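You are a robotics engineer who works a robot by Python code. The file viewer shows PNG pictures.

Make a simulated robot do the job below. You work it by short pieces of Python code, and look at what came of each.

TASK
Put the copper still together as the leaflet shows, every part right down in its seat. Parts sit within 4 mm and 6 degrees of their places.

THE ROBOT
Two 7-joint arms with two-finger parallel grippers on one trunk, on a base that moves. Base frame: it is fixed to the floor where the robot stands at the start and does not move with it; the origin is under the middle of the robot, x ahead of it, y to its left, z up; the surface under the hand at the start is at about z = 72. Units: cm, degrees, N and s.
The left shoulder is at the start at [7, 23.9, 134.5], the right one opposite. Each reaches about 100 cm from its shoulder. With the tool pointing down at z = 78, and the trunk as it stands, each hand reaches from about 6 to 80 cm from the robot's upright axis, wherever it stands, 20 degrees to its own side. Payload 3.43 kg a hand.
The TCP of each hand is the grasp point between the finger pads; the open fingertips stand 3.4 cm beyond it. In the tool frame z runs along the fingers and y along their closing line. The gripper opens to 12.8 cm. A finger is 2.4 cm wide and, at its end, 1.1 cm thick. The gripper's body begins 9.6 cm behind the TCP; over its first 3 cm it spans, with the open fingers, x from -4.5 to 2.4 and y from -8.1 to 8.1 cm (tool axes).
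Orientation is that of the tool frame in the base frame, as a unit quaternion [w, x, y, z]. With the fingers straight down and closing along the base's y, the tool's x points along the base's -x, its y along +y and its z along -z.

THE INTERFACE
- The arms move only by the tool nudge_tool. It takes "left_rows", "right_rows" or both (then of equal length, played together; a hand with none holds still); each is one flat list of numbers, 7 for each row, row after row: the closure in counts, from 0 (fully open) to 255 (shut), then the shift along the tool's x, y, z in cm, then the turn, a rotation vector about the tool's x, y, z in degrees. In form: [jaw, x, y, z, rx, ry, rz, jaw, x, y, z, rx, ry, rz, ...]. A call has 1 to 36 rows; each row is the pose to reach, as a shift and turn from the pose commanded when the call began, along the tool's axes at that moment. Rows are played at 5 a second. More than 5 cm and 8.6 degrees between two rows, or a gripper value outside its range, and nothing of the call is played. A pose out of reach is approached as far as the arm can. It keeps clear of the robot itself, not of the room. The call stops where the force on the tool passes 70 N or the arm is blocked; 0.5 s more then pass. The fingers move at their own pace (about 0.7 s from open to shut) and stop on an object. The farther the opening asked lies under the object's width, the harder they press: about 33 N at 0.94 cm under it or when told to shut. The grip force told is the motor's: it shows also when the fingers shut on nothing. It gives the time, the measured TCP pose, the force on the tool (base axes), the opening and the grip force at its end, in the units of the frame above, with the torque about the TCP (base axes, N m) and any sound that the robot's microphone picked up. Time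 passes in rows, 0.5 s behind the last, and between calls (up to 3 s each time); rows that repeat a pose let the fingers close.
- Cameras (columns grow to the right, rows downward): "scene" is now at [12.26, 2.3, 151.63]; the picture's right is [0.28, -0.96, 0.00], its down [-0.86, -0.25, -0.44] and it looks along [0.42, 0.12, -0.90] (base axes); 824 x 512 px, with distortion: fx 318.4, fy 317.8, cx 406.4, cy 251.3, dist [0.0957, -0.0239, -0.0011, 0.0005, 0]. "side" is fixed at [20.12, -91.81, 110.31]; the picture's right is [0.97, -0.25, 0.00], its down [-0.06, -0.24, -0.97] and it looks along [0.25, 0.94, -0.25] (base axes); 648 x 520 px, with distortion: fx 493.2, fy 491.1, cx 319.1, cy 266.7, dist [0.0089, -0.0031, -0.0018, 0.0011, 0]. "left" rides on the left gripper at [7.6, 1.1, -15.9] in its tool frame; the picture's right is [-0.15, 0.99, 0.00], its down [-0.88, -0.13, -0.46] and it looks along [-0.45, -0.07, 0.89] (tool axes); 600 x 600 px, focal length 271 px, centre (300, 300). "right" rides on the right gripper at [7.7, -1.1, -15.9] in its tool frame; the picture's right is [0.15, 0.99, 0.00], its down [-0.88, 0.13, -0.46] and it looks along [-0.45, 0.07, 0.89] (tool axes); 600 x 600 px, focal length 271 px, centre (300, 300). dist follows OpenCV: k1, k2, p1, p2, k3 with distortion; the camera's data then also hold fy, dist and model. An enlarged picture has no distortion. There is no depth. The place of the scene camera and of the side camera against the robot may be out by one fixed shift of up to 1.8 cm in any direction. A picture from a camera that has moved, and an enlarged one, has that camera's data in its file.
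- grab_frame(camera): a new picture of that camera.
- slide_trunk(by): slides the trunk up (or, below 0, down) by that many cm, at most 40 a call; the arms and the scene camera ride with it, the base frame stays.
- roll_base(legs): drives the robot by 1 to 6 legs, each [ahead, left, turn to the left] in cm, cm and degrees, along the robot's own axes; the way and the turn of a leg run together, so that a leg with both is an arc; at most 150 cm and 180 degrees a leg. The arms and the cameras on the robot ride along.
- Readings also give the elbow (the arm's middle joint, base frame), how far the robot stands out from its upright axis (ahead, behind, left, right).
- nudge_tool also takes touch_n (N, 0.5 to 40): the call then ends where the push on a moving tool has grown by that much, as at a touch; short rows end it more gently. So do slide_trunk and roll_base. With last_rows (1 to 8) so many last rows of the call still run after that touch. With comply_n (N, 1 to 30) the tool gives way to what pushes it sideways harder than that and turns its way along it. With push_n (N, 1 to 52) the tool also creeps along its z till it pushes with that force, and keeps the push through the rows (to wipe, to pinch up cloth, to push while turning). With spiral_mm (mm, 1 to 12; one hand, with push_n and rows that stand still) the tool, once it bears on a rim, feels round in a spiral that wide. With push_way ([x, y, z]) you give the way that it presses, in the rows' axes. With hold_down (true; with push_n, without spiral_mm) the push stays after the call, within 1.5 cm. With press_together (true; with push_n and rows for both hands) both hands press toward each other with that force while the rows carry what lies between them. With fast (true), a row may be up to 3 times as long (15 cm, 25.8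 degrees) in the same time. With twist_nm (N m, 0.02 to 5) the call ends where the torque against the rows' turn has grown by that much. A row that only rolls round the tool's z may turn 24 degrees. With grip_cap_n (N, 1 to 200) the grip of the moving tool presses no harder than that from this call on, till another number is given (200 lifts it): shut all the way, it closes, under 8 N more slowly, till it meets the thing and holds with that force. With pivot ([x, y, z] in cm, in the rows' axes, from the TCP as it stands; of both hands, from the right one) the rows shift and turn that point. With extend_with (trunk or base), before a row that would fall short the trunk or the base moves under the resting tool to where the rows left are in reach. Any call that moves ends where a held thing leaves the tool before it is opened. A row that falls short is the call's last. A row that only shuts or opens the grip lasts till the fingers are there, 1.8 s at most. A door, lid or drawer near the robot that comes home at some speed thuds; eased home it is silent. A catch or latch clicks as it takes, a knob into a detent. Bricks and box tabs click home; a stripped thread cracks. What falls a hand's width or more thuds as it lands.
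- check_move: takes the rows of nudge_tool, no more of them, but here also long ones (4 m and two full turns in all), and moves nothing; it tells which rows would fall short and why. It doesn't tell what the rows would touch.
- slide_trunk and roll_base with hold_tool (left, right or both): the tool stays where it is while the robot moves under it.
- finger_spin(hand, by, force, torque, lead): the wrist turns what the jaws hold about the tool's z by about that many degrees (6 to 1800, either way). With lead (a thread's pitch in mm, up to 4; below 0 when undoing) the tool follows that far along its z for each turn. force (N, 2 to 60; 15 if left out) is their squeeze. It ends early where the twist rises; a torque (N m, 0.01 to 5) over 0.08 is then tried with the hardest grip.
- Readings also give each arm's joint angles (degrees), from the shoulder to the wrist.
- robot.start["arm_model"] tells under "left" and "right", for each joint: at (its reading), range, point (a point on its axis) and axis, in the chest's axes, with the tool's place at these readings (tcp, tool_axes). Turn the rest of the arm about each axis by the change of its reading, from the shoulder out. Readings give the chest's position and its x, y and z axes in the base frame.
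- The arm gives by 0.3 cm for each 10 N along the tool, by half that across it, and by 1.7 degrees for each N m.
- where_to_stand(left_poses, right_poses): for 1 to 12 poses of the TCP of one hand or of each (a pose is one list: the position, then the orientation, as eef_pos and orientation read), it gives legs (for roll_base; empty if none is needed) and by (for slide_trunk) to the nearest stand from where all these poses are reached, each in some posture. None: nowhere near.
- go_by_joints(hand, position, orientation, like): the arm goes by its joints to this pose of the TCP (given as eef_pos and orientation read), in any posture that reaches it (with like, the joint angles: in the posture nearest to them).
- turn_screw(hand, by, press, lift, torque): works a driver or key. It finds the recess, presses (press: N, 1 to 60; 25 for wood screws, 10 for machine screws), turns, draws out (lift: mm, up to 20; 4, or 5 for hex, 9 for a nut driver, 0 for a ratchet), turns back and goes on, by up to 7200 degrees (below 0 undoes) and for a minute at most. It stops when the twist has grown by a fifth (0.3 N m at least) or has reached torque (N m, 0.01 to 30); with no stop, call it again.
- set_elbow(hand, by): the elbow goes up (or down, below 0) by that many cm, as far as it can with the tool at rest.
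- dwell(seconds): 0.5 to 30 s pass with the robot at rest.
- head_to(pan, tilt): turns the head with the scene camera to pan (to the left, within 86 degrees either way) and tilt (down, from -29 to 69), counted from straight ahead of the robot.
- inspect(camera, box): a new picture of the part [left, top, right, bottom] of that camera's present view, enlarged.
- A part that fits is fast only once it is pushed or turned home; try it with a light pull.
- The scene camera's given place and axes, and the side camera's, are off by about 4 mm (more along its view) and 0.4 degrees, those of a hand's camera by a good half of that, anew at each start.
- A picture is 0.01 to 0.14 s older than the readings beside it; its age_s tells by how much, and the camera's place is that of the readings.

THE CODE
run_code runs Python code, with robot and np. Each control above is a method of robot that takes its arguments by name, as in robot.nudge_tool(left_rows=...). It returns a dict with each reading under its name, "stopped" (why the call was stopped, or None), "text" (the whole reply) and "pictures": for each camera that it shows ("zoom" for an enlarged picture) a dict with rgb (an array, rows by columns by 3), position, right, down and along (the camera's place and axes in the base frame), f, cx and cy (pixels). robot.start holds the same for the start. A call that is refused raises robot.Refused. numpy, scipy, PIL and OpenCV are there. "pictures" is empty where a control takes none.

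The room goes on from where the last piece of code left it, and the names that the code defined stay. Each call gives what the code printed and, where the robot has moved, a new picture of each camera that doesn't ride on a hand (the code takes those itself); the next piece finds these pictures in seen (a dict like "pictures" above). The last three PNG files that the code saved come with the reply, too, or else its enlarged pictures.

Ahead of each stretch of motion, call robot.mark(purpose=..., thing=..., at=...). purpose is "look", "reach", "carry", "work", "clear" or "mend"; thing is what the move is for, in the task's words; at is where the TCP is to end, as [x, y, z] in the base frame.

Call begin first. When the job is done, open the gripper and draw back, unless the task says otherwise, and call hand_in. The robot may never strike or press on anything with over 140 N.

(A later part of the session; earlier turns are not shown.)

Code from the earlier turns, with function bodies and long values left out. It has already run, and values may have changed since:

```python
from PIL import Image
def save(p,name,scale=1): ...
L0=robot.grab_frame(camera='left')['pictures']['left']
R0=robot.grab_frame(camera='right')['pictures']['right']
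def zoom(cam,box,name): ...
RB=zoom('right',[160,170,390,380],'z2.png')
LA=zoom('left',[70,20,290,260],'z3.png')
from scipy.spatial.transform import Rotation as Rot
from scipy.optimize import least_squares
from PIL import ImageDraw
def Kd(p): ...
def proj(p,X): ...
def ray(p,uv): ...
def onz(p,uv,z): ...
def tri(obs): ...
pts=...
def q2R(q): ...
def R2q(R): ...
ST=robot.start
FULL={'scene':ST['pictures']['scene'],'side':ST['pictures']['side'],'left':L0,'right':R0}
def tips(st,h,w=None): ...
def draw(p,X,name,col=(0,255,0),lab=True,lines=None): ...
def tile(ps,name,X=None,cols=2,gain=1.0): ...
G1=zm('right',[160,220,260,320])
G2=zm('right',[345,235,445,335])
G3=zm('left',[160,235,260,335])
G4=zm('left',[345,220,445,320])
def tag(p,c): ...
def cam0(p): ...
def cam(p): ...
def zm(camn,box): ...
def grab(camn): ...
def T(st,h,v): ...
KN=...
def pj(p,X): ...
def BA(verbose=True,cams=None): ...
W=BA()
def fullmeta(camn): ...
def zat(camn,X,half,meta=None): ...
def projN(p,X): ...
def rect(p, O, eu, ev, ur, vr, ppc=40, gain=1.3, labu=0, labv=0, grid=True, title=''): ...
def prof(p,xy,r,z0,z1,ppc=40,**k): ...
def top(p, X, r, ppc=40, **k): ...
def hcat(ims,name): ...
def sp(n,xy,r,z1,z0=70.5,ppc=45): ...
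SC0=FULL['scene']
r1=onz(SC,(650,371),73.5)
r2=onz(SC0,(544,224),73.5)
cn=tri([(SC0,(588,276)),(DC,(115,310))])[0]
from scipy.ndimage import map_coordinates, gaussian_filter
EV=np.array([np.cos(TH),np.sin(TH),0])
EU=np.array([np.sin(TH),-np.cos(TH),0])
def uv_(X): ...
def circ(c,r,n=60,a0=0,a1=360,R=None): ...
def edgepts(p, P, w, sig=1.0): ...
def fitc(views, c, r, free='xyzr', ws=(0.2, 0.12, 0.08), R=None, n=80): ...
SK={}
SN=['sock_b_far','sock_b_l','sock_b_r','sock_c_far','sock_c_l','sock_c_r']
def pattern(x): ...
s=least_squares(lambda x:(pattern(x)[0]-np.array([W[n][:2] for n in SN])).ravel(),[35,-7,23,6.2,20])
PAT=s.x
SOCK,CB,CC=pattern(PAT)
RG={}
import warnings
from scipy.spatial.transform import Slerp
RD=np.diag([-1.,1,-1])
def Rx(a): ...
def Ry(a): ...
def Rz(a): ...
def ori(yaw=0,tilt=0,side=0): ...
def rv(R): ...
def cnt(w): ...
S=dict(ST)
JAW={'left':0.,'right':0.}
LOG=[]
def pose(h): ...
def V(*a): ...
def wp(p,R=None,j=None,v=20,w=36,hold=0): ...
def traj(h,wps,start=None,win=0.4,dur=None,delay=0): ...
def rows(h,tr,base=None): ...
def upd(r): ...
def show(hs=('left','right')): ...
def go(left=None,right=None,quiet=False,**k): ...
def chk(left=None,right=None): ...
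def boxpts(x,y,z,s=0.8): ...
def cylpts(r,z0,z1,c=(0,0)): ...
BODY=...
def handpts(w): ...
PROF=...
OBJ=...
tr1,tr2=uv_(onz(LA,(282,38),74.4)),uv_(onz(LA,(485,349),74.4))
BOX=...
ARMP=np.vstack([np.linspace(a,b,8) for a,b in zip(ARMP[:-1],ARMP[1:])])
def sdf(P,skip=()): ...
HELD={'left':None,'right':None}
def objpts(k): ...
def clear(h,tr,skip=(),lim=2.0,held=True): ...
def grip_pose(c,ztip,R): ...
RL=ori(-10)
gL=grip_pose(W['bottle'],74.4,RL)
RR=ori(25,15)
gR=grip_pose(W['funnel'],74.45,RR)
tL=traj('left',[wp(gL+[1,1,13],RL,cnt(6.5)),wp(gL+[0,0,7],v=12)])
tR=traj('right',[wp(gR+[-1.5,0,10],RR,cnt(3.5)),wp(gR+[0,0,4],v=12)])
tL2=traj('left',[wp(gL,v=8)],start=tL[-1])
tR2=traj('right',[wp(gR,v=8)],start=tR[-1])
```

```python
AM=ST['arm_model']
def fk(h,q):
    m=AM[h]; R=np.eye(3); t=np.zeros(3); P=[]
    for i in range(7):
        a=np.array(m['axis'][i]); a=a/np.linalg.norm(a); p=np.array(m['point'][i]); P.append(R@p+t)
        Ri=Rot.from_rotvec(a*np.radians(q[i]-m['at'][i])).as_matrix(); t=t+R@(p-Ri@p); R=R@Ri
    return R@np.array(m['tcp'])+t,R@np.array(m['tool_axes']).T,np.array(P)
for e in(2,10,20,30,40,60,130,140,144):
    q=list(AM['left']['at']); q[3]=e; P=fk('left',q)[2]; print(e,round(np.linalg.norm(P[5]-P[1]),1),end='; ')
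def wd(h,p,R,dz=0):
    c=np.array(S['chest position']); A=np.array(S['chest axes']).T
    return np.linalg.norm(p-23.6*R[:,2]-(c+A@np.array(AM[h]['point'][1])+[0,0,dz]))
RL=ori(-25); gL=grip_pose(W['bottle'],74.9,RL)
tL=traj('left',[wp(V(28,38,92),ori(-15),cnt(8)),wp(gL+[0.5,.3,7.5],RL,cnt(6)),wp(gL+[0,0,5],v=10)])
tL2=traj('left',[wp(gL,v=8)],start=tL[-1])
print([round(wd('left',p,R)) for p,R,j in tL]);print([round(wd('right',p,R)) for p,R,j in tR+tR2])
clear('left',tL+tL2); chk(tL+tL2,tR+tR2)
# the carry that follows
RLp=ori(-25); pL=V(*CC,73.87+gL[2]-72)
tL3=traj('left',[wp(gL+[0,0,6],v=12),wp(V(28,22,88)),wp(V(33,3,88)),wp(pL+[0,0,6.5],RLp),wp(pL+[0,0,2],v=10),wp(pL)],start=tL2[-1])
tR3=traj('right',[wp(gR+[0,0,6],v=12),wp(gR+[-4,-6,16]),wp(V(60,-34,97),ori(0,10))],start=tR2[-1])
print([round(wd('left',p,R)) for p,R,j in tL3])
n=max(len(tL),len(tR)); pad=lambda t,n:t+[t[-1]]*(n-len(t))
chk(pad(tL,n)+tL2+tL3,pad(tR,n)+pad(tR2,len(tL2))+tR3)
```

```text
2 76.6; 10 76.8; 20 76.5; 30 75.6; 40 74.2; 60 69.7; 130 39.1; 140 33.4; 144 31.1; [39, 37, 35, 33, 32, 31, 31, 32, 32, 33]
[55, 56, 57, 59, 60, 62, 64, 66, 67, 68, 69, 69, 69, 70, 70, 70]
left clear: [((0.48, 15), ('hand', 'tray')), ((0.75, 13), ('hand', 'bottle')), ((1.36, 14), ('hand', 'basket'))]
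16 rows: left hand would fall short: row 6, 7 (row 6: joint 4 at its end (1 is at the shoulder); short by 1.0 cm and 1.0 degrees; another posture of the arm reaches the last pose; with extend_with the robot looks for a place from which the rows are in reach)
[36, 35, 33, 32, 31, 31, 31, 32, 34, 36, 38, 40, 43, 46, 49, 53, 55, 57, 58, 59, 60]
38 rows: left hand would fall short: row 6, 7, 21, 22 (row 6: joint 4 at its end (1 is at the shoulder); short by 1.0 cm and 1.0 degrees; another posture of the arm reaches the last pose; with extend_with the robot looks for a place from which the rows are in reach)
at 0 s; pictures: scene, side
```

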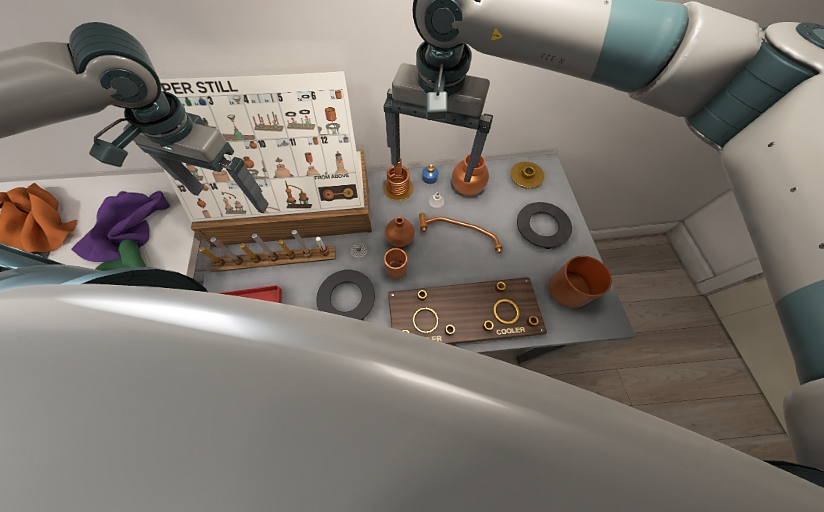

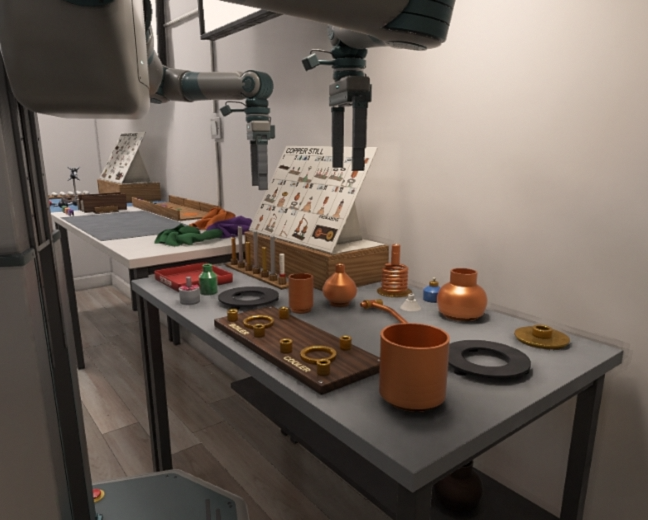

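```python
RL=ori(-42,-9); gL=grip_pose(W['bottle'],74.5,RL)
tL=traj('left',[wp(V(28,37.5,92),ori(-28,-7),cnt(8)),wp(gL+[0.5,.3,7.5],RL,cnt(5.8)),wp(gL+[0,0,5.5],v=10)])
tR=traj('right',[wp(gR+[-1.5,0,9],RR,cnt(3.5)),wp(gR+[0,0,3],v=12)])
tL2=traj('left',[wp(gL,v=8)],start=tL[-1])
print([round(wd('left',p,R)) for p,R,j in tL+tL2])
clear('left',tL+tL2); clear('right',tR); r=chk(tL,tR)
if 'short' not in r['text']:
    robot.mark(purpose='reach',thing='green bottle (left hand) and funnel (right hand)',at=list(gL))
    go(tL,tR)
    a=zat('left',W['bottle'],3.5); b=zat('right',W['funnel'],3.5)
    hcat([top(a,W['bottle'],3.5,70),top(b,W['funnel'],3.5,70)],'z1.png'); A1,B1=a,b
    L1=grab('left');R1=grab('right'); tile([L1,R1],'z2.png')
```

```text
[39, 37, 36, 34, 33, 32, 32, 33, 33, 34, 34, 35, 36, 37, 38, 38]
left clear: [((0.65, 15), ('hand', 'bottle')), ((1.25, 15), ('hand', 'tray')), ((1.56, 14), ('hand', 'basket'))]
right clear: []
11 rows: every row is in reach
left 11 rows; err [ 0.07 -0.14  0.25] deg [0.13 0.04 0.14]
right 11 rows; err [-0.03  0.03  0.13] deg [-0.17  0.01  0.14]
left p [22.62 32.29 83.61] z [-0.117, 0.107, -0.987] w 5.88 grip 0.0 F [-0.2, 0.5, -0.1] M [-0.03, -0.03, 0.02] q [-2.7, 57.4, -45.1, 140.2, 37.2, -99.0, 21.5] elb [7.92, 58.94, 109.4]
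right p [66.56  8.27 80.86] z [0.234, 0.107, -0.966] w 3.58 grip 0.0 F [-0.1, 0.2, 0.7] M [-0.01, 0.0, -0.01] q [64.8, 2.2, -98.5, 64.1, -121.3, 60.4, -133.3] elb [45.82, -22.15, 115.69]
t 3.6 stopped None chest [0.25, 0.17, 134.49] base [-0.06, 0.3, 0.2] []
at 4 s; pictures: scene, side, z1.png, z2.png
```

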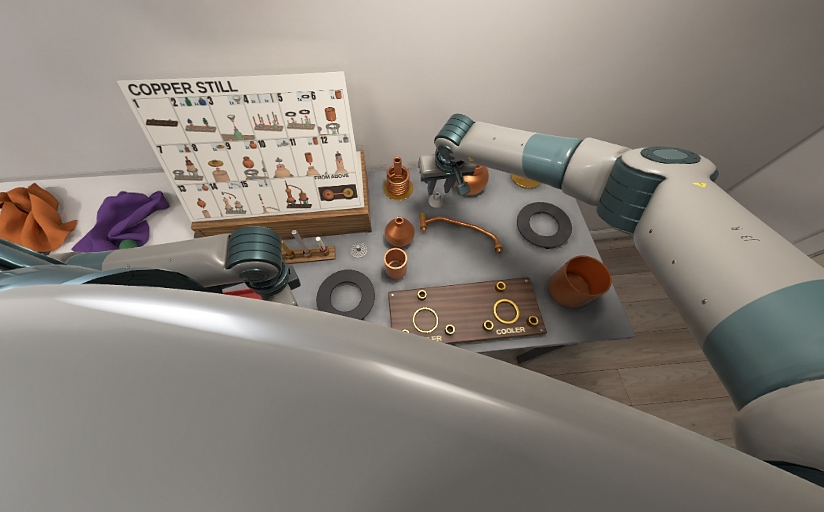

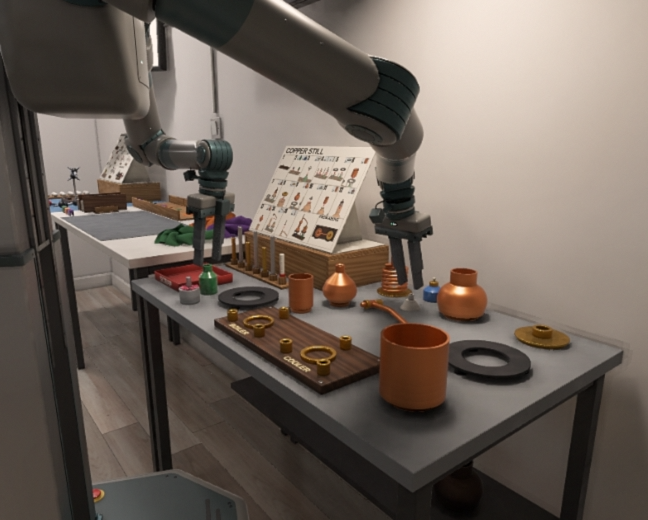

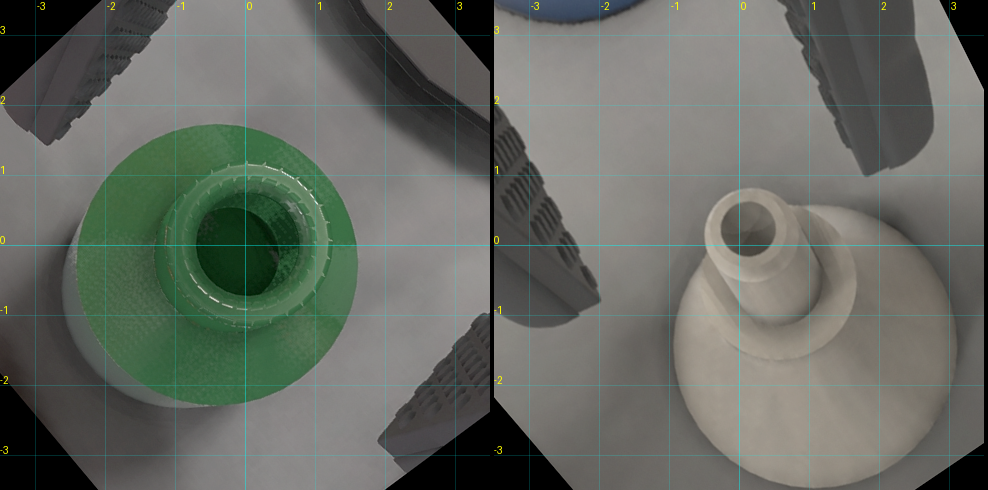

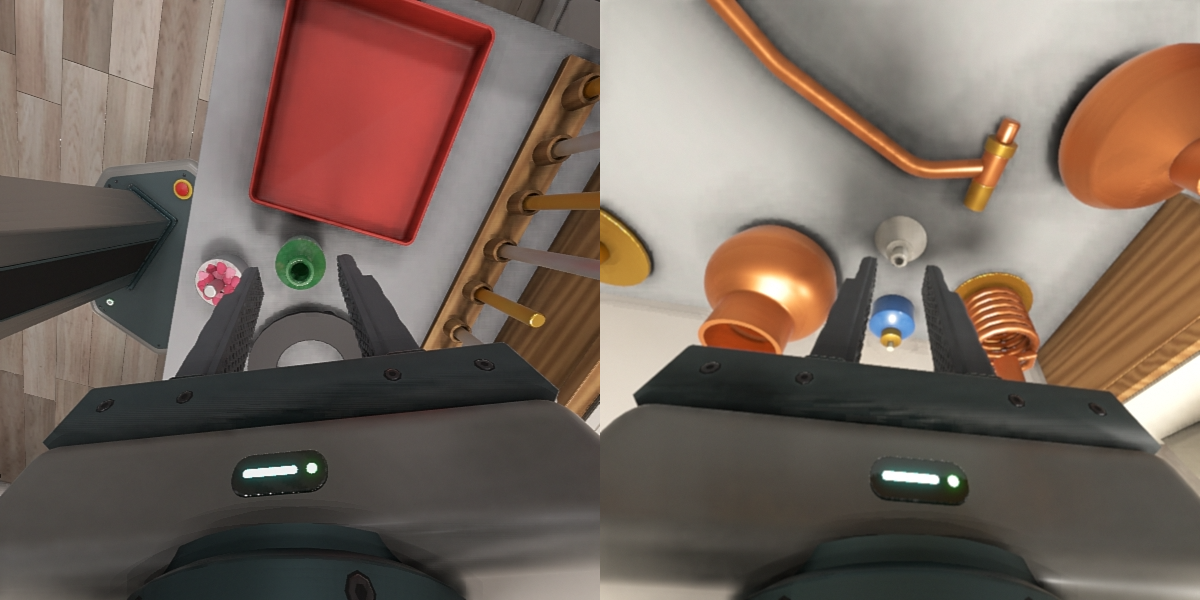

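```python
S1=dict(S)
def tips2(st,h):
    w=st[h+'_gripper_width']
    return np.array([T(st,h,(x,s*(w/2),3.38)) for s in(-1,1) for x in(-1.14,1.14)]+[T(st,h,(x,s*(w/2+1.1),3.3)) for s in(-1,1) for x in(-1.2,1.2)])
F7=zat('side',T(S,'right',(0,0,3)),4); F8=zat('side',T(S,'left',(0,0,3)),4)
tile([F7,F8],'z1.png',[np.vstack([tips2(S,'right'),W['funnel']]),np.vstack([tips2(S,'left'),W['bottle']])],gain=1.6)
RC=zm('right',[240,205,400,365]); RC2=zm('right',[80,240,240,400])
tile([RC,RC2],'z2.png',[np.vstack([W['funnel'],W['burner'],tips2(S,'right')[:4]]),np.vstack([W['boiler'],circ(W['boiler'],2.83,12)])])
LC=zm('left',[180,210,360,390]); LC2=zm('left',[440,240,600,400])
tile([LC,LC2],'z3.png',[np.vstack([W['bottle'],W['basket'],tips2(S,'left')[:4]]),np.vstack([W['rod2'],W['rod1']])])
```

```text
at 4 s; pictures: z1.png, z2.png, z3.png
```

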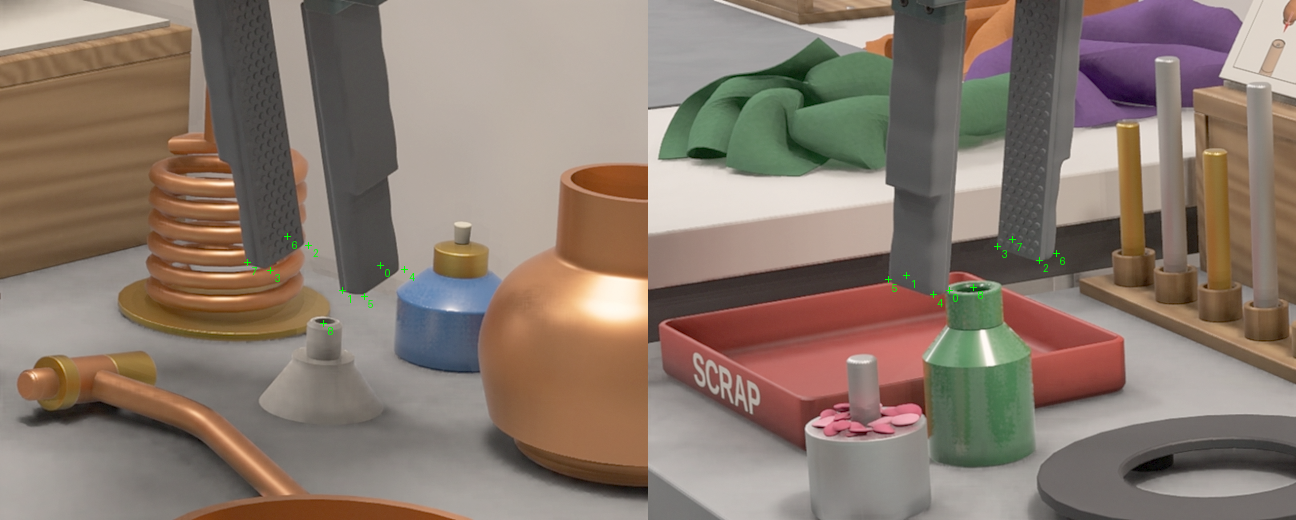

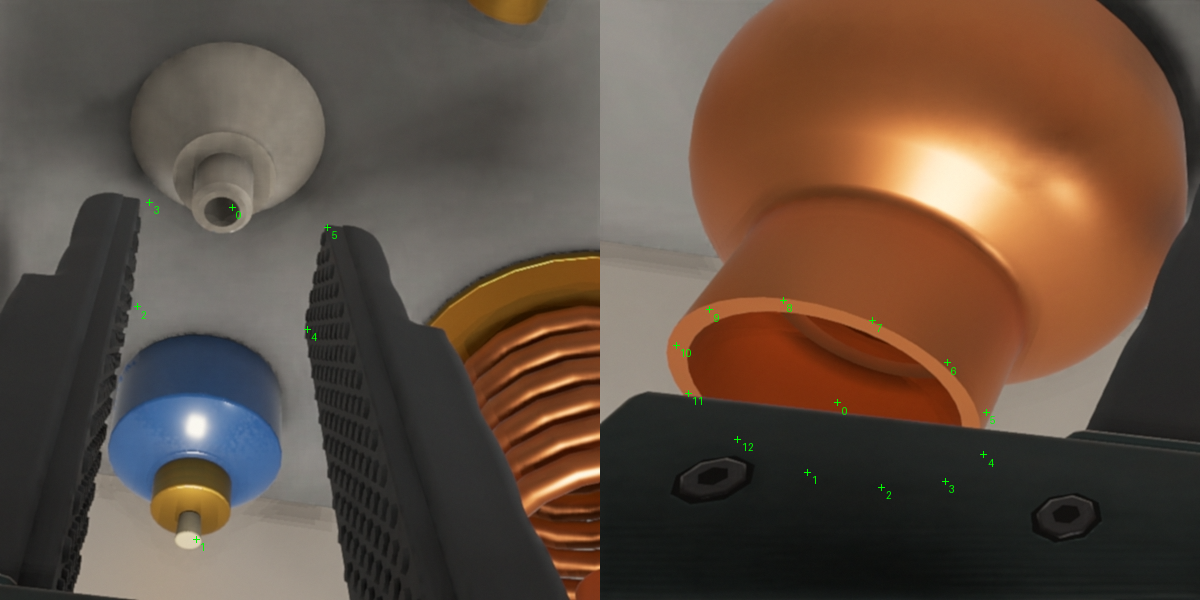

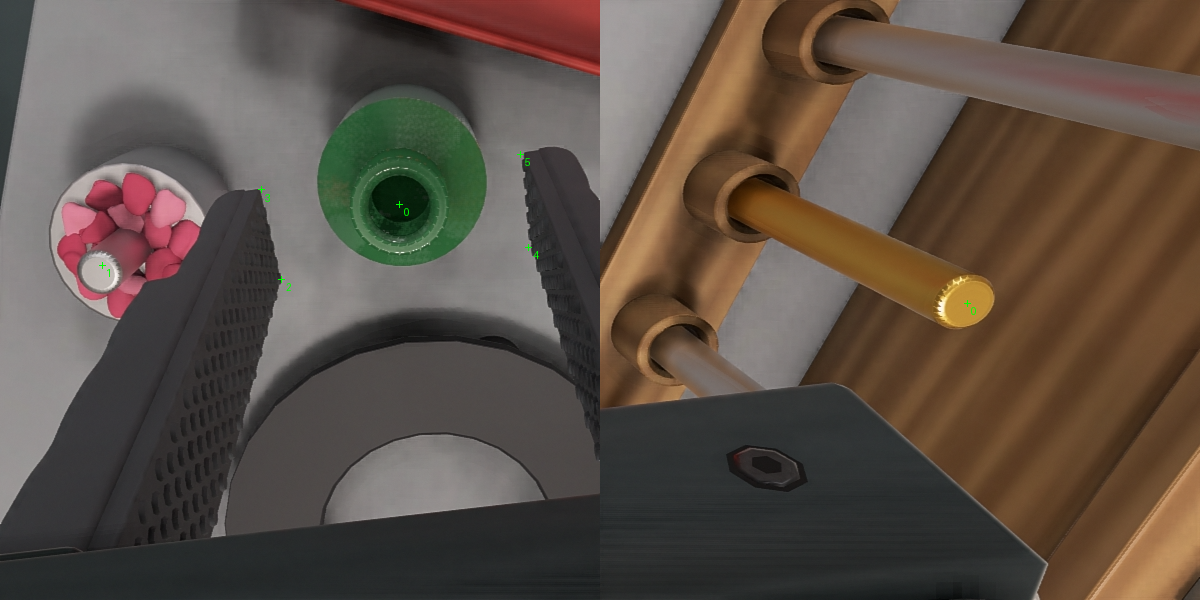

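```python
pts['funnel'].append((RC,(222,211))); pts['burner'].append((RC,(188,540))); pts['bottle'].append((LC,(400,207.5))); pts['basket'].append((LC,(99,272))); pts['rod2'].append((LC2,(367,302)))
a=1.14;zt=3.38;e=0.07
KN[:8]=[(G1,(328,176),T(ST,'right',(a,-6.41-e,zt)),2),(G1,(329,349),T(ST,'right',(-a,-6.41-e,zt)),2),(G2,(252,229),T(ST,'right',(a,6.41+e,zt)),2),(G2,(197,389),T(ST,'right',(-a,6.41+e,zt)),2),
(G3,(323,228),T(ST,'left',(a,-6.41-e,zt)),2),(G3,(370,388),T(ST,'left',(-a,-6.41-e,zt)),2),(G4,(234,174),T(ST,'left',(a,6.41+e,zt)),2),(G4,(233,342),T(ST,'left',(-a,6.41+e,zt)),2)]
wr=S1['right_gripper_width']/2+e; wl=S1['left_gripper_width']/2+e
KN+=[(RC,(140,198),T(S1,'right',(a,-wr,zt)),1.5),(RC,(326,226),T(S1,'right',(a,wr,zt)),1.5),(LC,(260,190),T(S1,'left',(a,-wl,zt)),1.5),(LC,(524,152),T(S1,'left',(a,wl,zt)),1.5)]
KN+=[(F7,(268,269),T(S1,'right',(a,wr,zt)),2),(F7,(344,292),T(S1,'right',(a,-wr,zt)),2),(F8,(393,261),T(S1,'left',(-a,wl,zt)),2),(F8,(351,245),T(S1,'left',(a,wl,zt)),2)]
Wold=dict(W); W.update(BA())
```

```text
scene [ 0.2   0.79 -0.89 -0.09 -0.14  0.2 ]
side [-0.66  0.01 -0.73  0.17  0.19  0.09]
left [ 0.17 -0.19 -0.36  0.28  0.19  0.13]
right [ 0.03 -0.11 -0.13  0.1   0.1  -0.25]
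sock_b_far [36.71  4.81 75.87] [1.5, 1.0, 0.5, 0.6]
sock_b_r [30.19 -3.8  75.74] [0.2, 0.3]
sock_c_far [ 44.5  -13.61  75.89] [0.3, 0.4]
sock_c_l [ 33.8  -12.29  75.84] [0.0, 0.0]
sock_c_r [ 38.   -22.16  75.87] [0.2, 0.3]
onion [52.18 15.39 81.88] [0.8, 0.5, 0.2]
column [42.28 13.37 80.3 ] [1.4, 0.3, 1.7]
funnel [67.54  8.48 75.44] [1.1, 0.1, 1.7, 0.5]
burner [75.38 12.61 77.72] [1.3, 0.2, 0.8, 0.6]
boiler [76.06  0.81 82.52] [1.0, 1.5, 0.2]
coil [68.47 20.8  84.69] [1.5, 1.4, 1.5]
lid [ 84.04 -15.76  74.8 ] [0.9, 0.2, 0.6]
bottle [22.19 32.72 79.4 ] [0.6, 1.1, 0.8]
basket [17.44 26.15 78.33] [4.2, 0.1, 0.9]
thermo [41.57 33.51 80.94] [0.5, 0.7, 0.1]
rod1 [39.84 37.68 85.25] [0.3, 0.1, 0.1]
rod2 [38.07 41.84 81.28] [1.6, 0.2, 1.0, 0.6]
rod3 [36.3  45.91 85.25] [0.6, 0.5, 0.4]
rod4 [34.51 49.98 81.34] [0.4, 0.4]
rod5 [32.78 54.24 85.2 ] [0.4, 0.5]
rod6 [31.   58.25 81.31] [0.2, 0.2]
sieve [45.22 25.25 74.42] [0.4, 0.0, 0.6]
screw_fl [34.93 12.1  73.83] [0.2, 0.9, 0.5, 0.0]
screw_fr [ 48.53 -19.9   73.95] [0.1, 0.2]
screw_nr [ 36.88 -24.93  73.8 ] [0.2, 0.3]
sock_b_l [26.1   6.12 75.9 ] [0.0, 0.0]
[[-1.0, 0.8], [-2.0, -1.1], [-7.5, -0.9], [-1.2, -3.3], [-2.0, -0.7], [0.6, -3.6], [2.9, -0.6], [4.7, 2.4], [0.4, -0.2], [0.1, -0.9], [-1.3, 1.8], [-1.1, -1.1], [-1.0, 2.6], [-0.3, 0.9], [-0.0, -1.2], [5.3, 4.1], [3.2, 1.3], [-0.3, 0.2], [-0.3, 1.7], [-1.3, 1.8], [-2.6, 0.4], [-1.1, -1.4], [-0.5, 0.9]]
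at 4 s; pictures: none, as the robot has not moved
```

```python
for st,h,p in((ST,'right',G1),(S1,'right',RC),(ST,'left',G3),(S1,'left',LC)):
    c,R=cam0(p); Rt=q2R(st[h+'_orientation']); print(h,Rt.T@(c-st[h+'_eef_pos']),(R@Rt).round(4).tolist())
for n in SN:
    x,e,k=fitc(SK[n],W[n],1.07); W[n]=x[:3]; print(n,x,e)
s=least_squares(lambda x:(pattern(x)[0]-np.array([W[n][:2] for n in SN])).ravel(),[35,-7,23,6.2,20]); print(s.x,s.fun); PAT=s.x
SOCK,CB,CC=pattern(PAT); print(SOCK,CB,CC)
```

```text
right [  7.61  -1.13 -15.93] [[0.1476, 0.989, -0.0009], [-0.8803, 0.131, -0.4559], [-0.4508, 0.0681, 0.89]]
right [  7.69  -1.25 -15.93] [[0.1473, 0.9891, -0.0009], [-0.8797, 0.1306, -0.4572], [-0.4521, 0.0681, 0.8894]]
left [  7.5    1.03 -15.77] [[-0.1466, 0.9892, -0.0017], [-0.8802, -0.1312, -0.4561], [-0.4514, -0.0653, 0.8899]]
left [  7.6    1.09 -15.78] [[-0.1456, 0.9893, 0.0009], [-0.8793, -0.129, -0.4585], [-0.4535, -0.0676, 0.8887]]
sock_b_far [36.67  4.77 75.83  1.06] 0.66
sock_b_l [26.02  6.08 75.8   1.06] 0.49
sock_b_r [30.23 -3.8  75.81  1.06] 0.7
sock_c_far [ 44.5  -13.62  75.89   1.06] 0.49
sock_c_l [ 33.84 -12.32  75.85   1.06] 0.72
sock_c_r [ 38.04 -22.21  75.93   1.09] 0.45
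[34.88 -6.85 23.02  6.2  19.99] [ 0.01  0.01 -0.   -0.01 -0.01 -0.    0.   -0.    0.   -0.   -0.    0.01]
[[ 36.68   4.77]
 [ 26.02   6.08]
 [ 30.22  -3.8 ]
 [ 44.5  -13.63]
 [ 33.84 -12.32]
 [ 38.04 -22.2 ]] [30.97  2.35] [ 38.79 -16.05]
at 4 s; pictures: none, as the robot has not moved
```

```python
TCS={'left':[],'right':[]}
def sample(h,st=None,p=None):
    st=st or S; p=p or grab(h); c,R=cam0(p); Rt=q2R(st[h+'_orientation']); TCS[h].append((Rt.T@(c-st[h+'_eef_pos']),R@Rt)); return p
for st,h,p in((ST,'right',G1),(S1,'right',RC),(ST,'left',G3),(S1,'left',LC)): sample(h,st,p)
def campose(h,p):
    t=np.mean([a for a,b in TCS[h]],0); Q=Rot.from_matrix(np.array([b for a,b in TCS[h]])).mean().as_matrix()
    c,R=cam0(p); Rt=R.T@Q; return c-Rt@t,Rt
for n in['bottle','basket','burner','funnel','column','onion','boiler','coil','lid','sieve','thermo']+['rod%d'%i for i in range(1,7)]: OBJ[n][1][:2]=W[n][:2]
for i in range(6): OBJ['sock%d'%i][1][:2]=SOCK[i]
def take(h,name,kind=None):
    p,R=pose(h); k,c=OBJ[name]; HELD[h]=dict(name=name,kind=kind or k,R=R.T,p=R.T@(c-p),w=S[h+'_gripper_width']); print(name,'in tool',HELD[h]['p'],'w',HELD[h]['w'])
def shut(h,tr,j=255,n=1): 
    p,R,_=tr[-1]; return tr+[(p,R,j)]*n
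def tcp_for(h,c,Robj):
    H=HELD[h]; R=Robj@H['R'].T; return np.array(c,float)-R@H['p'],R
gL=grip_pose(W['bottle'],74.5,RL); gR=grip_pose(W['funnel'],74.55,RR)
robot.mark(purpose='reach',thing='green bottle (left hand) and funnel (right hand)',at=list(gL))
tL=traj('left',[wp(gL,RL,v=8)]); tR=traj('right',[wp(gR,RR,cnt(2.8),v=8)],dur=len(tL))
go(shut('left',tL,n=2),shut('right',tR,n=2),grip_cap_n=24)
sample('left');sample('right')
take('left','bottle'); take('right','funnel')
F9=zat('side',T(S,'right',(0,0,3)),4); F10=zat('side',T(S,'left',(0,0,3)),4)
tile([F9,F10],'z1.png',[np.vstack([tips2(S,'right'),W['funnel']]),np.vstack([tips2(S,'left'),W['bottle']])],gain=1.6)
tile([zat('right',T(S,'right',(0,0,3)),3),zat('left',T(S,'left',(0,0,2)),3)],'z2.png',gain=1.4)
```

```text
left 8 rows; err [ 0.01 -0.16 -0.19] deg [ 0.04 -0.17  0.03]
right 8 rows; err [ 0.04 -0.08  0.01] deg [ 0.01 -0.06 -0.18]
left p [22.59 32.21 77.67] z [-0.113, 0.105, -0.988] w 4.21 grip 19.0 F [0.0, 0.2, 1.0] M [0.04, 0.02, 0.03] q [-4.6, 54.7, -47.7, 131.5, 31.9, -92.2, 18.1] elb [6.91, 57.36, 107.61]
right p [66.78  8.03 77.84] z [0.236, 0.109, -0.966] w 1.25 grip 19.6 F [-0.5, -0.4, 0.4] M [-0.01, 0.0, -0.03] q [62.4, 0.8, -99.2, 59.0, -121.5, 57.1, -135.3] elb [44.76, -21.42, 114.33]
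t 6.5 stopped None chest [0.24, 0.18, 134.49] base [-0.06, 0.3, 0.2] []
bottle in tool [-0.24  0.1   5.7 ] w 4.21
funnel in tool [0.67 0.09 5.87] w 1.25
at 7 s; pictures: scene, side, z1.png, z2.png
```

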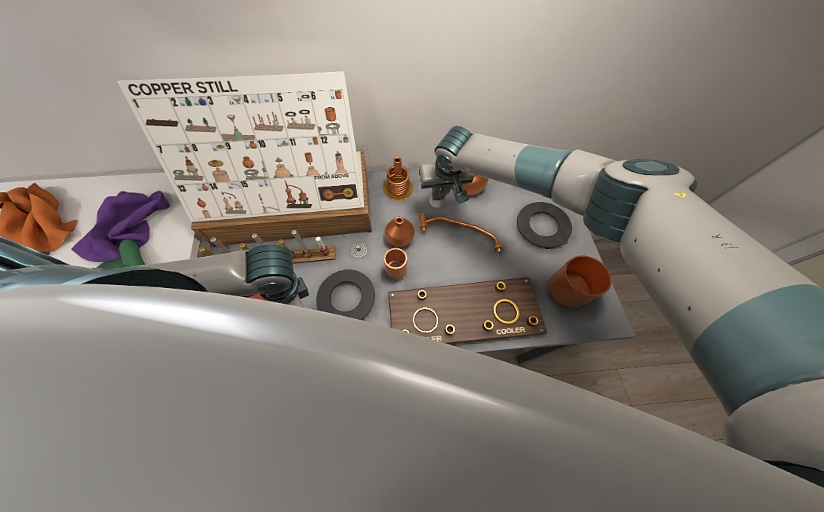

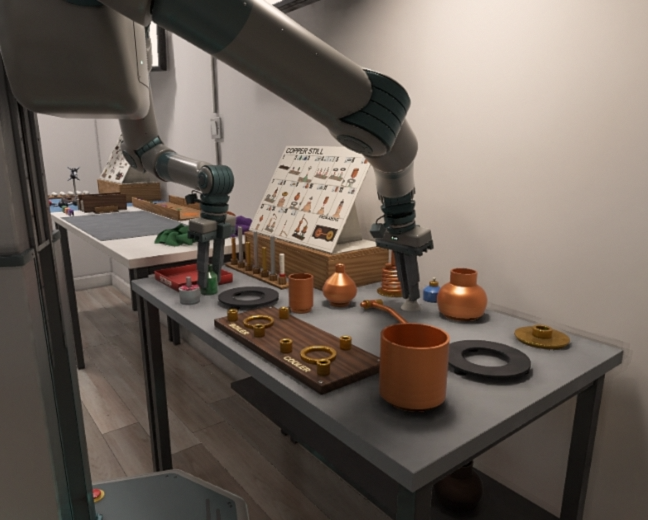

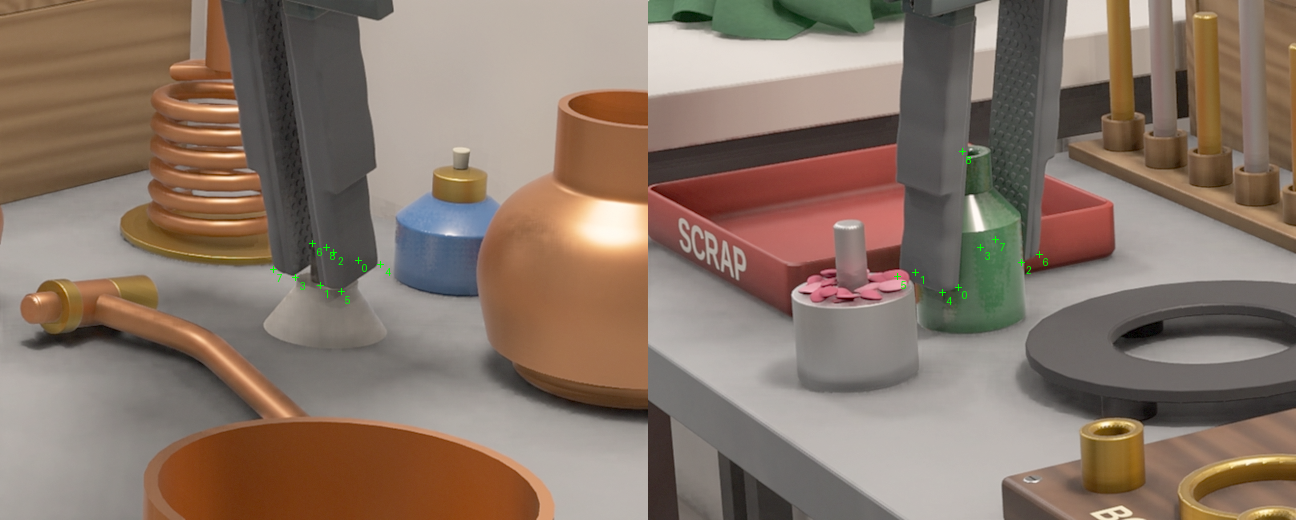

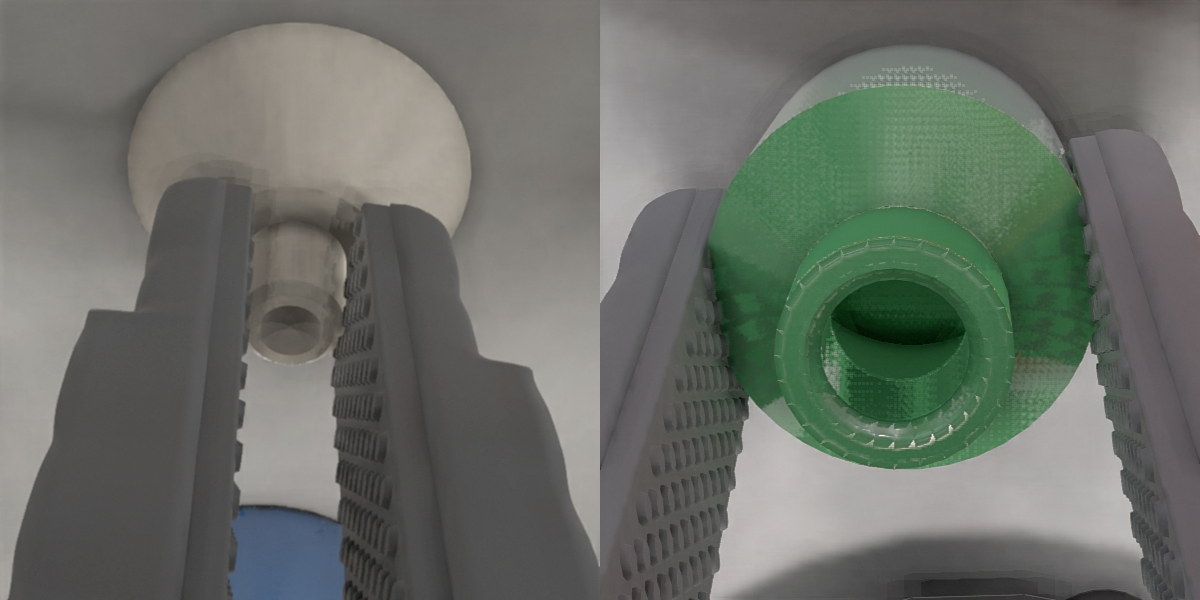

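```python
for h in('left','right'): HELD[h]['p'][1]=0
CMD={}
_go=go
def go(left=None,right=None,quiet=False,**k):
    b={h:pose(h) for h in('left','right')}
    r=_go(left,right,quiet,**k)
    for h,t in(('left',left),('right',right)):
        if not t: continue
        p=sample(h); pc,Rc=campose(h,p); LASTPIC[h]=p
        if h in CMD and not r['stopped']:
            c,R=CMD[h]; CMD[h]=(c+R@b[h][1].T@(t[-1][0]-b[h][0]),R@b[h][1].T@t[-1][1])
        else: CMD[h]=pose(h)
        if not quiet: print('  ',h,'cam-read',pc-pose(h)[0],rv(Rc@pose(h)[1].T),' cmd-read',CMD[h][0]-pose(h)[0],rv(CMD[h][1]@pose(h)[1].T))
    return r
LASTPIC={}
for h in('left','right'): CMD[h]=pose(h)
pP,RP=tcp_for('left',V(*CC,73.87),Rz(0))
p0,_=pose('left'); q0,_=pose('right')
tL=traj('left',[wp(p0+[0,0,4.5],v=11),wp(V(28,24,85),v=16),wp(V(31,3,85.5)),wp(pP+[-0.6,2,5.5],RP),wp(pP+[0,0,2.2],v=9,hold=0.2)])
tR=traj('right',[wp(q0+[0,0,6],v=12),wp(q0+[-4,-7,16]),wp(V(60,-38,98),ori(0,15))])
clear('left',tL); clear('right',tR); print([round(wd('left',p,R)) for p,R,j in tL]); r=chk(tL,tR)
```

```text
left clear: [((0.3, 0), ('held', 'table')), ((1.81, 0), ('hand', 'tray')), ((1.89, 1), ('held', 'tray'))]
right clear: [((0.32, 0), ('held', 'table'))]
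[38, 37, 35, 35, 35, 35, 36, 37, 38, 40, 42, 45, 47, 51, 54, 57, 60, 61, 62, 63, 63]
21 rows: every row is in reach
at 7 s; pictures: scene, side
```

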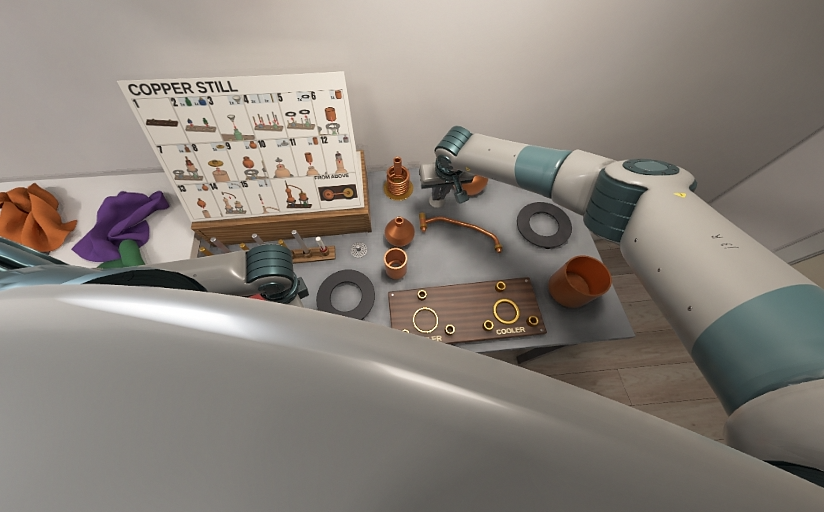

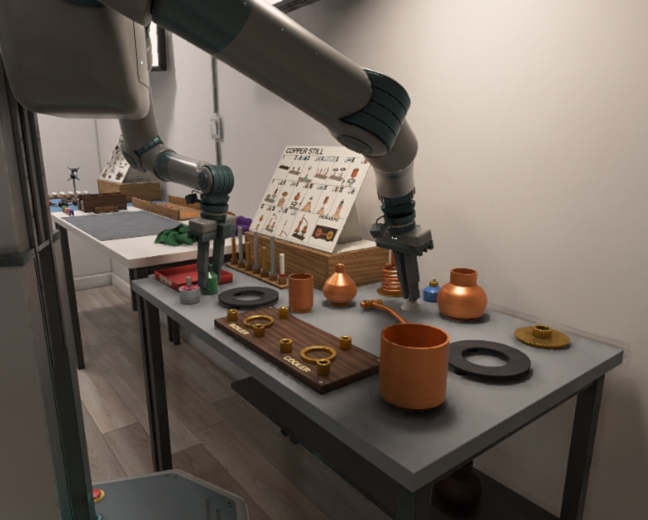

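```python
def heldpose(h,pr=None):
    p,R=pr or pose(h); H=HELD[h]; return p+R@H['p'],R@H['R']
def overlay(p,curves,gain=1.3):
    a=np.clip((np.asarray(p['rgb'])/255.)**(1/gain)*255,0,255).astype(np.uint8)
    im=Image.fromarray(a); d=ImageDraw.Draw(im)
    for P,col in curves:
        for u,v in projN(p,np.atleast_2d(P)): d.ellipse([u-.7,v-.7,u+.7,v+.7],fill=col)
    return im
GR=(0,255,0);MG=(255,0,255);CY=(0,255,255)
def hc(h,r,z,n=48,pr=None):
    c,R=heldpose(h,pr); return circ(c+R[:,2]*z,r,n,R=R)
robot.mark(purpose='carry',thing='green bottle to the COOLER seat',at=list(pP))
go(tL,tR)
X=V(*CC,76.5); a=zat('left',X,4.5); b=zat('side',X,4.5); c=zat('scene',X,4.5)
cv=[(hc('left',2.24,0),GR),(hc('left',2.24,4.4),GR),(hc('left',1.17,7.4),GR),(circ(V(*CC,74.7),3.06),MG)]+[(circ(V(*s,75.87),1.07,24),MG) for s in SOCK[3:]]
hcat([overlay(a,cv),overlay(b,cv)],'z1.png'); print(heldpose('left')[0]-V(*CC,73.87))
overlay(c,cv).save('z2.png')
```

```text
left 21 rows; err [-0.19  0.11  0.05] deg [ 0.02 -0.01  0.21]
right 21 rows; err [ 0.25 -0.06 -0.36] deg [ 0.2  -0.06  0.26]
left p [ 39.07 -16.38  81.79] z [-0.114, 0.105, -0.988] w 4.21 grip 19.3 F [0.7, -0.3, 0.0] M [0.03, 0.01, 0.0] q [51.6, -7.6, -92.4, 82.9, 58.4, -94.2, 50.2] elb [39.8, 14.97, 108.37]
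right p [ 60.25 -38.06  97.64] z [0.26, 0.004, -0.966] w 1.25 grip 19.9 F [0.2, -0.7, 0.0] M [0.01, -0.01, -0.02] q [74.8, 61.8, -91.6, 108.5, -113.8, 68.2, -128.6] elb [29.45, -60.01, 128.43]
t 11.9 stopped None chest [0.43, -0.28, 134.53] base [-0.06, 0.3, 0.2] []
   left cam-read [0.03 0.05 0.1 ] [ 0.02  0.1  -0.08]  cmd-read [ 0.19 -0.11 -0.05] [-0.02  0.01 -0.21]
   right cam-read [-0.08  0.05 -0.01] [ 0.03  0.12 -0.14]  cmd-read [-0.25  0.06  0.36] [-0.2   0.06 -0.26]
[-0.19  0.11  2.25]
at 12 s; pictures: scene, side, z1.png, z2.png
```

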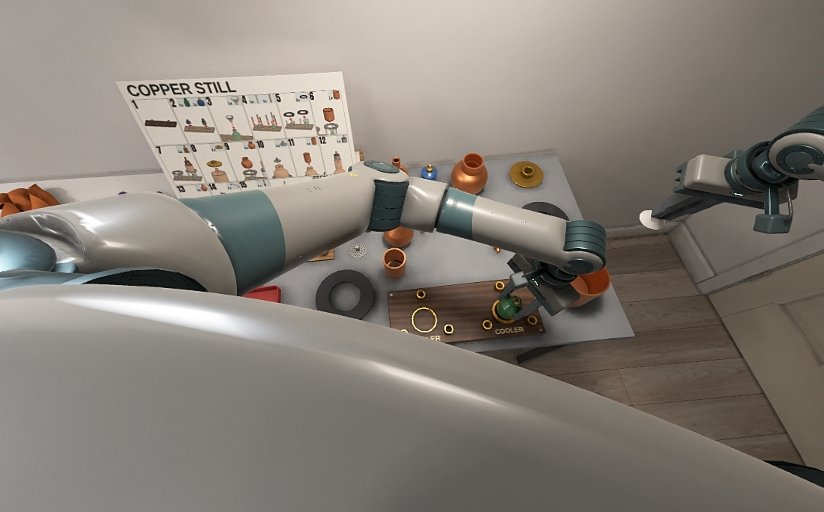

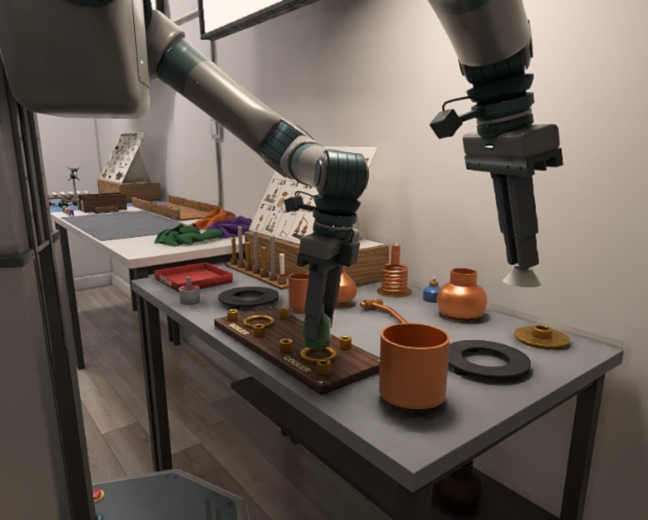

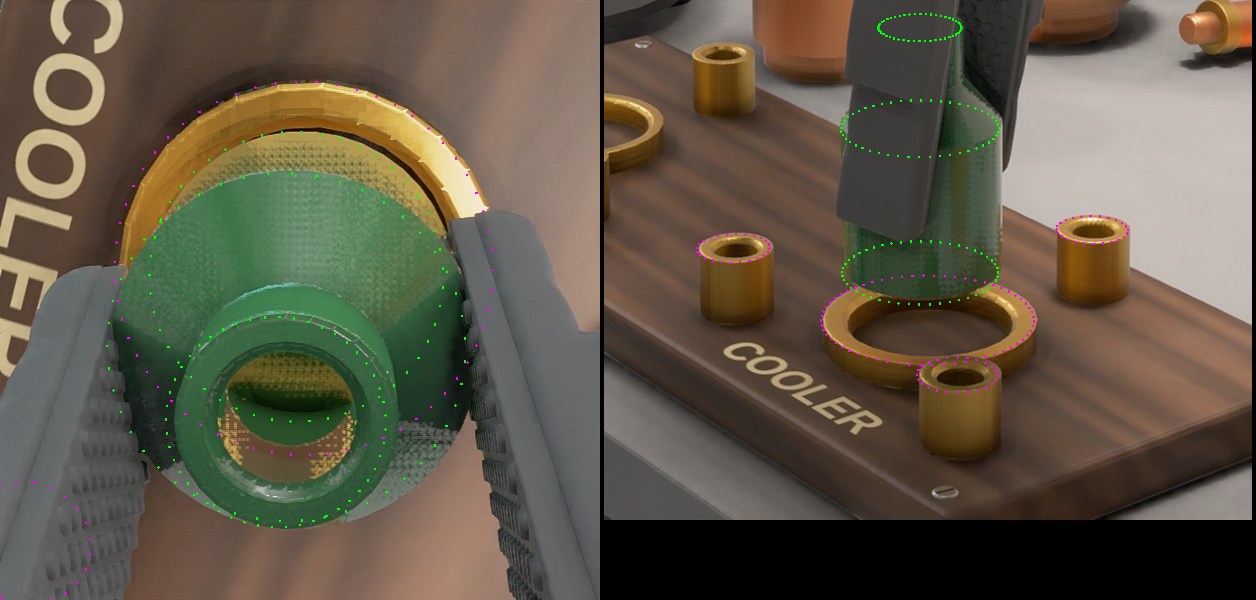

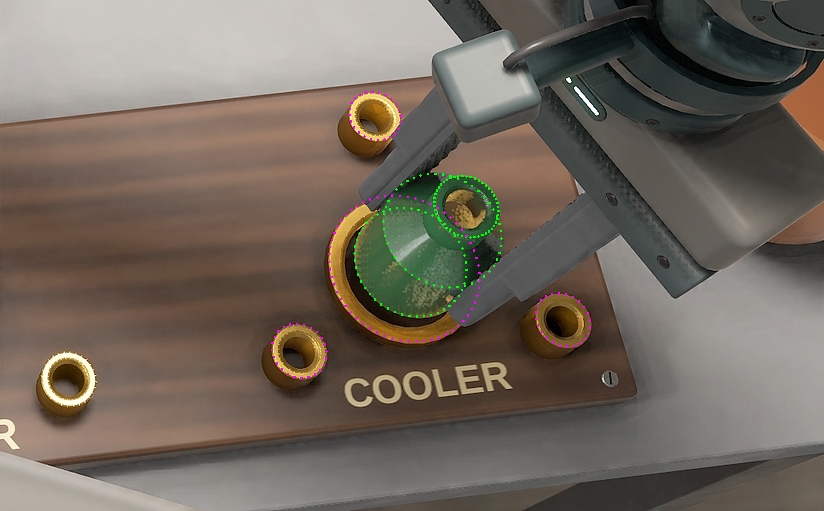

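```python
def pose_read(h): return np.array(S[h+'_eef_pos'],float),q2R(S[h+'_orientation'])
POSE={}
def pose(h):
    key=(tuple(S[h+'_eef_pos']),tuple(S[h+'_orientation']),S['time'])
    if POSE.get(h,(None,))[0]!=key:
        p=sample(h); LASTPIC[h]=p; pc,Rc=campose(h,p); pr,Rr=pose_read(h)
        POSE[h]=(key,(0.4*pr+0.6*pc,Rot.from_matrix(np.array([Rr,Rc])).mean([.4,.6]).as_matrix()))
    return POSE[h][1][0].copy(),POSE[h][1][1].copy()
go=_go
def lower(h,c,Robj,over=0.35,touch=8,zalign=None,step=0.5,**k):
    # bring held object's base to c (with correction done by height zalign above c), ending on touch
    p1,R1=tcp_for(h,c,Robj); p0,R0_=pose(h); hgt=p0[2]-p1[2]
    za=hgt-0.5 if zalign is None else zalign
    zs=[za]+list(np.arange(za-step,-over,-step))+[-over]
    tr=[(p1+[0,0,z],R1,JAW[h]) for z in zs]
    r=go(**{h:tr},touch_n=touch,**k); print('rest above seat',heldpose(h)[0]-c); return r
robot.mark(purpose='carry',thing='green bottle into the COOLER seat',at=list(pP))
r=lower('left',V(*CC,73.87),heldpose('left')[1],zalign=1.5); print(r['text'])
```

```text
left 5 rows; err [ 0.04 -0.03  0.34] deg [ 0.04  0.05 -0.11]
left p [ 39.3  -16.52  79.53] z [-0.115, 0.106, -0.988] w 4.21 grip 19.2 F [-0.6, -0.1, 0.1] M [-0.01, 0.04, -0.02] q [50.2, -8.1, -93.2, 79.2, 57.2, -91.9, 47.9] elb [39.2, 14.65, 107.35]
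t 13.9 stopped stopped in row 5 (left hand): the force on the tool changed by as much as was asked; the commanded pose now lies on the row's line, as far along as the tool got chest [0.42, -0.29, 134.52] base [-0.06, 0.3, 0.2] []
rest above seat [ 0.03 -0.02 -0.01]
time: 13.9
left_eef_pos: [39.31, -16.56, 79.5]
left_orientation: [-0.073, 0.356, 0.931, 0.029]
left_contact_force: [-0.6, -0.1, 0.1]
left_moment: [-0.01, 0.04, -0.02]
left_gripper_width: 4.21
left_finger_force: 19.2
left_joint angles: [50.2, -8.1, -93.2, 79.2, 57.2, -91.9, 47.9]
left_elbow: [39.2, 14.65, 107.35]
right_eef_pos: [60.26, -38.06, 97.63]
right_orientation: [0.131, -0.002, 0.991, 0.002]
right_contact_force: [0.2, -0.1, -0.4]
right_moment: [0.02, 0.0, -0.01]
right_gripper_width: 1.25
right_finger_force: 20.2
right_joint angles: [74.8, 61.7, -91.6, 108.4, -113.8, 68.2, -128.6]
right_elbow: [29.33, -60.28, 128.04]
left joints allow a turn about the tool's z of: [220.0, -140.0]
trunk travel left (down, up): [-82.5, 11.5]
robot x, y, heading: [-0.06, 0.3, 0.2]
stands out: [62.3, 29.9, 30.4, 67.9]
chest position: [0.42, -0.29, 134.52]
chest axes: [[1.0, 0.0, -0.0036], [0.0001, 1.0, 0.0023], [0.0036, -0.0023, 1.0]]
head pan, tilt: [16.3, 63.9]
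stopped in row 5 (left hand): the force on the tool changed by as much as was asked; the commanded pose now lies on the row's line, as far along as the tool got
at 14 s; pictures: scene, side
```

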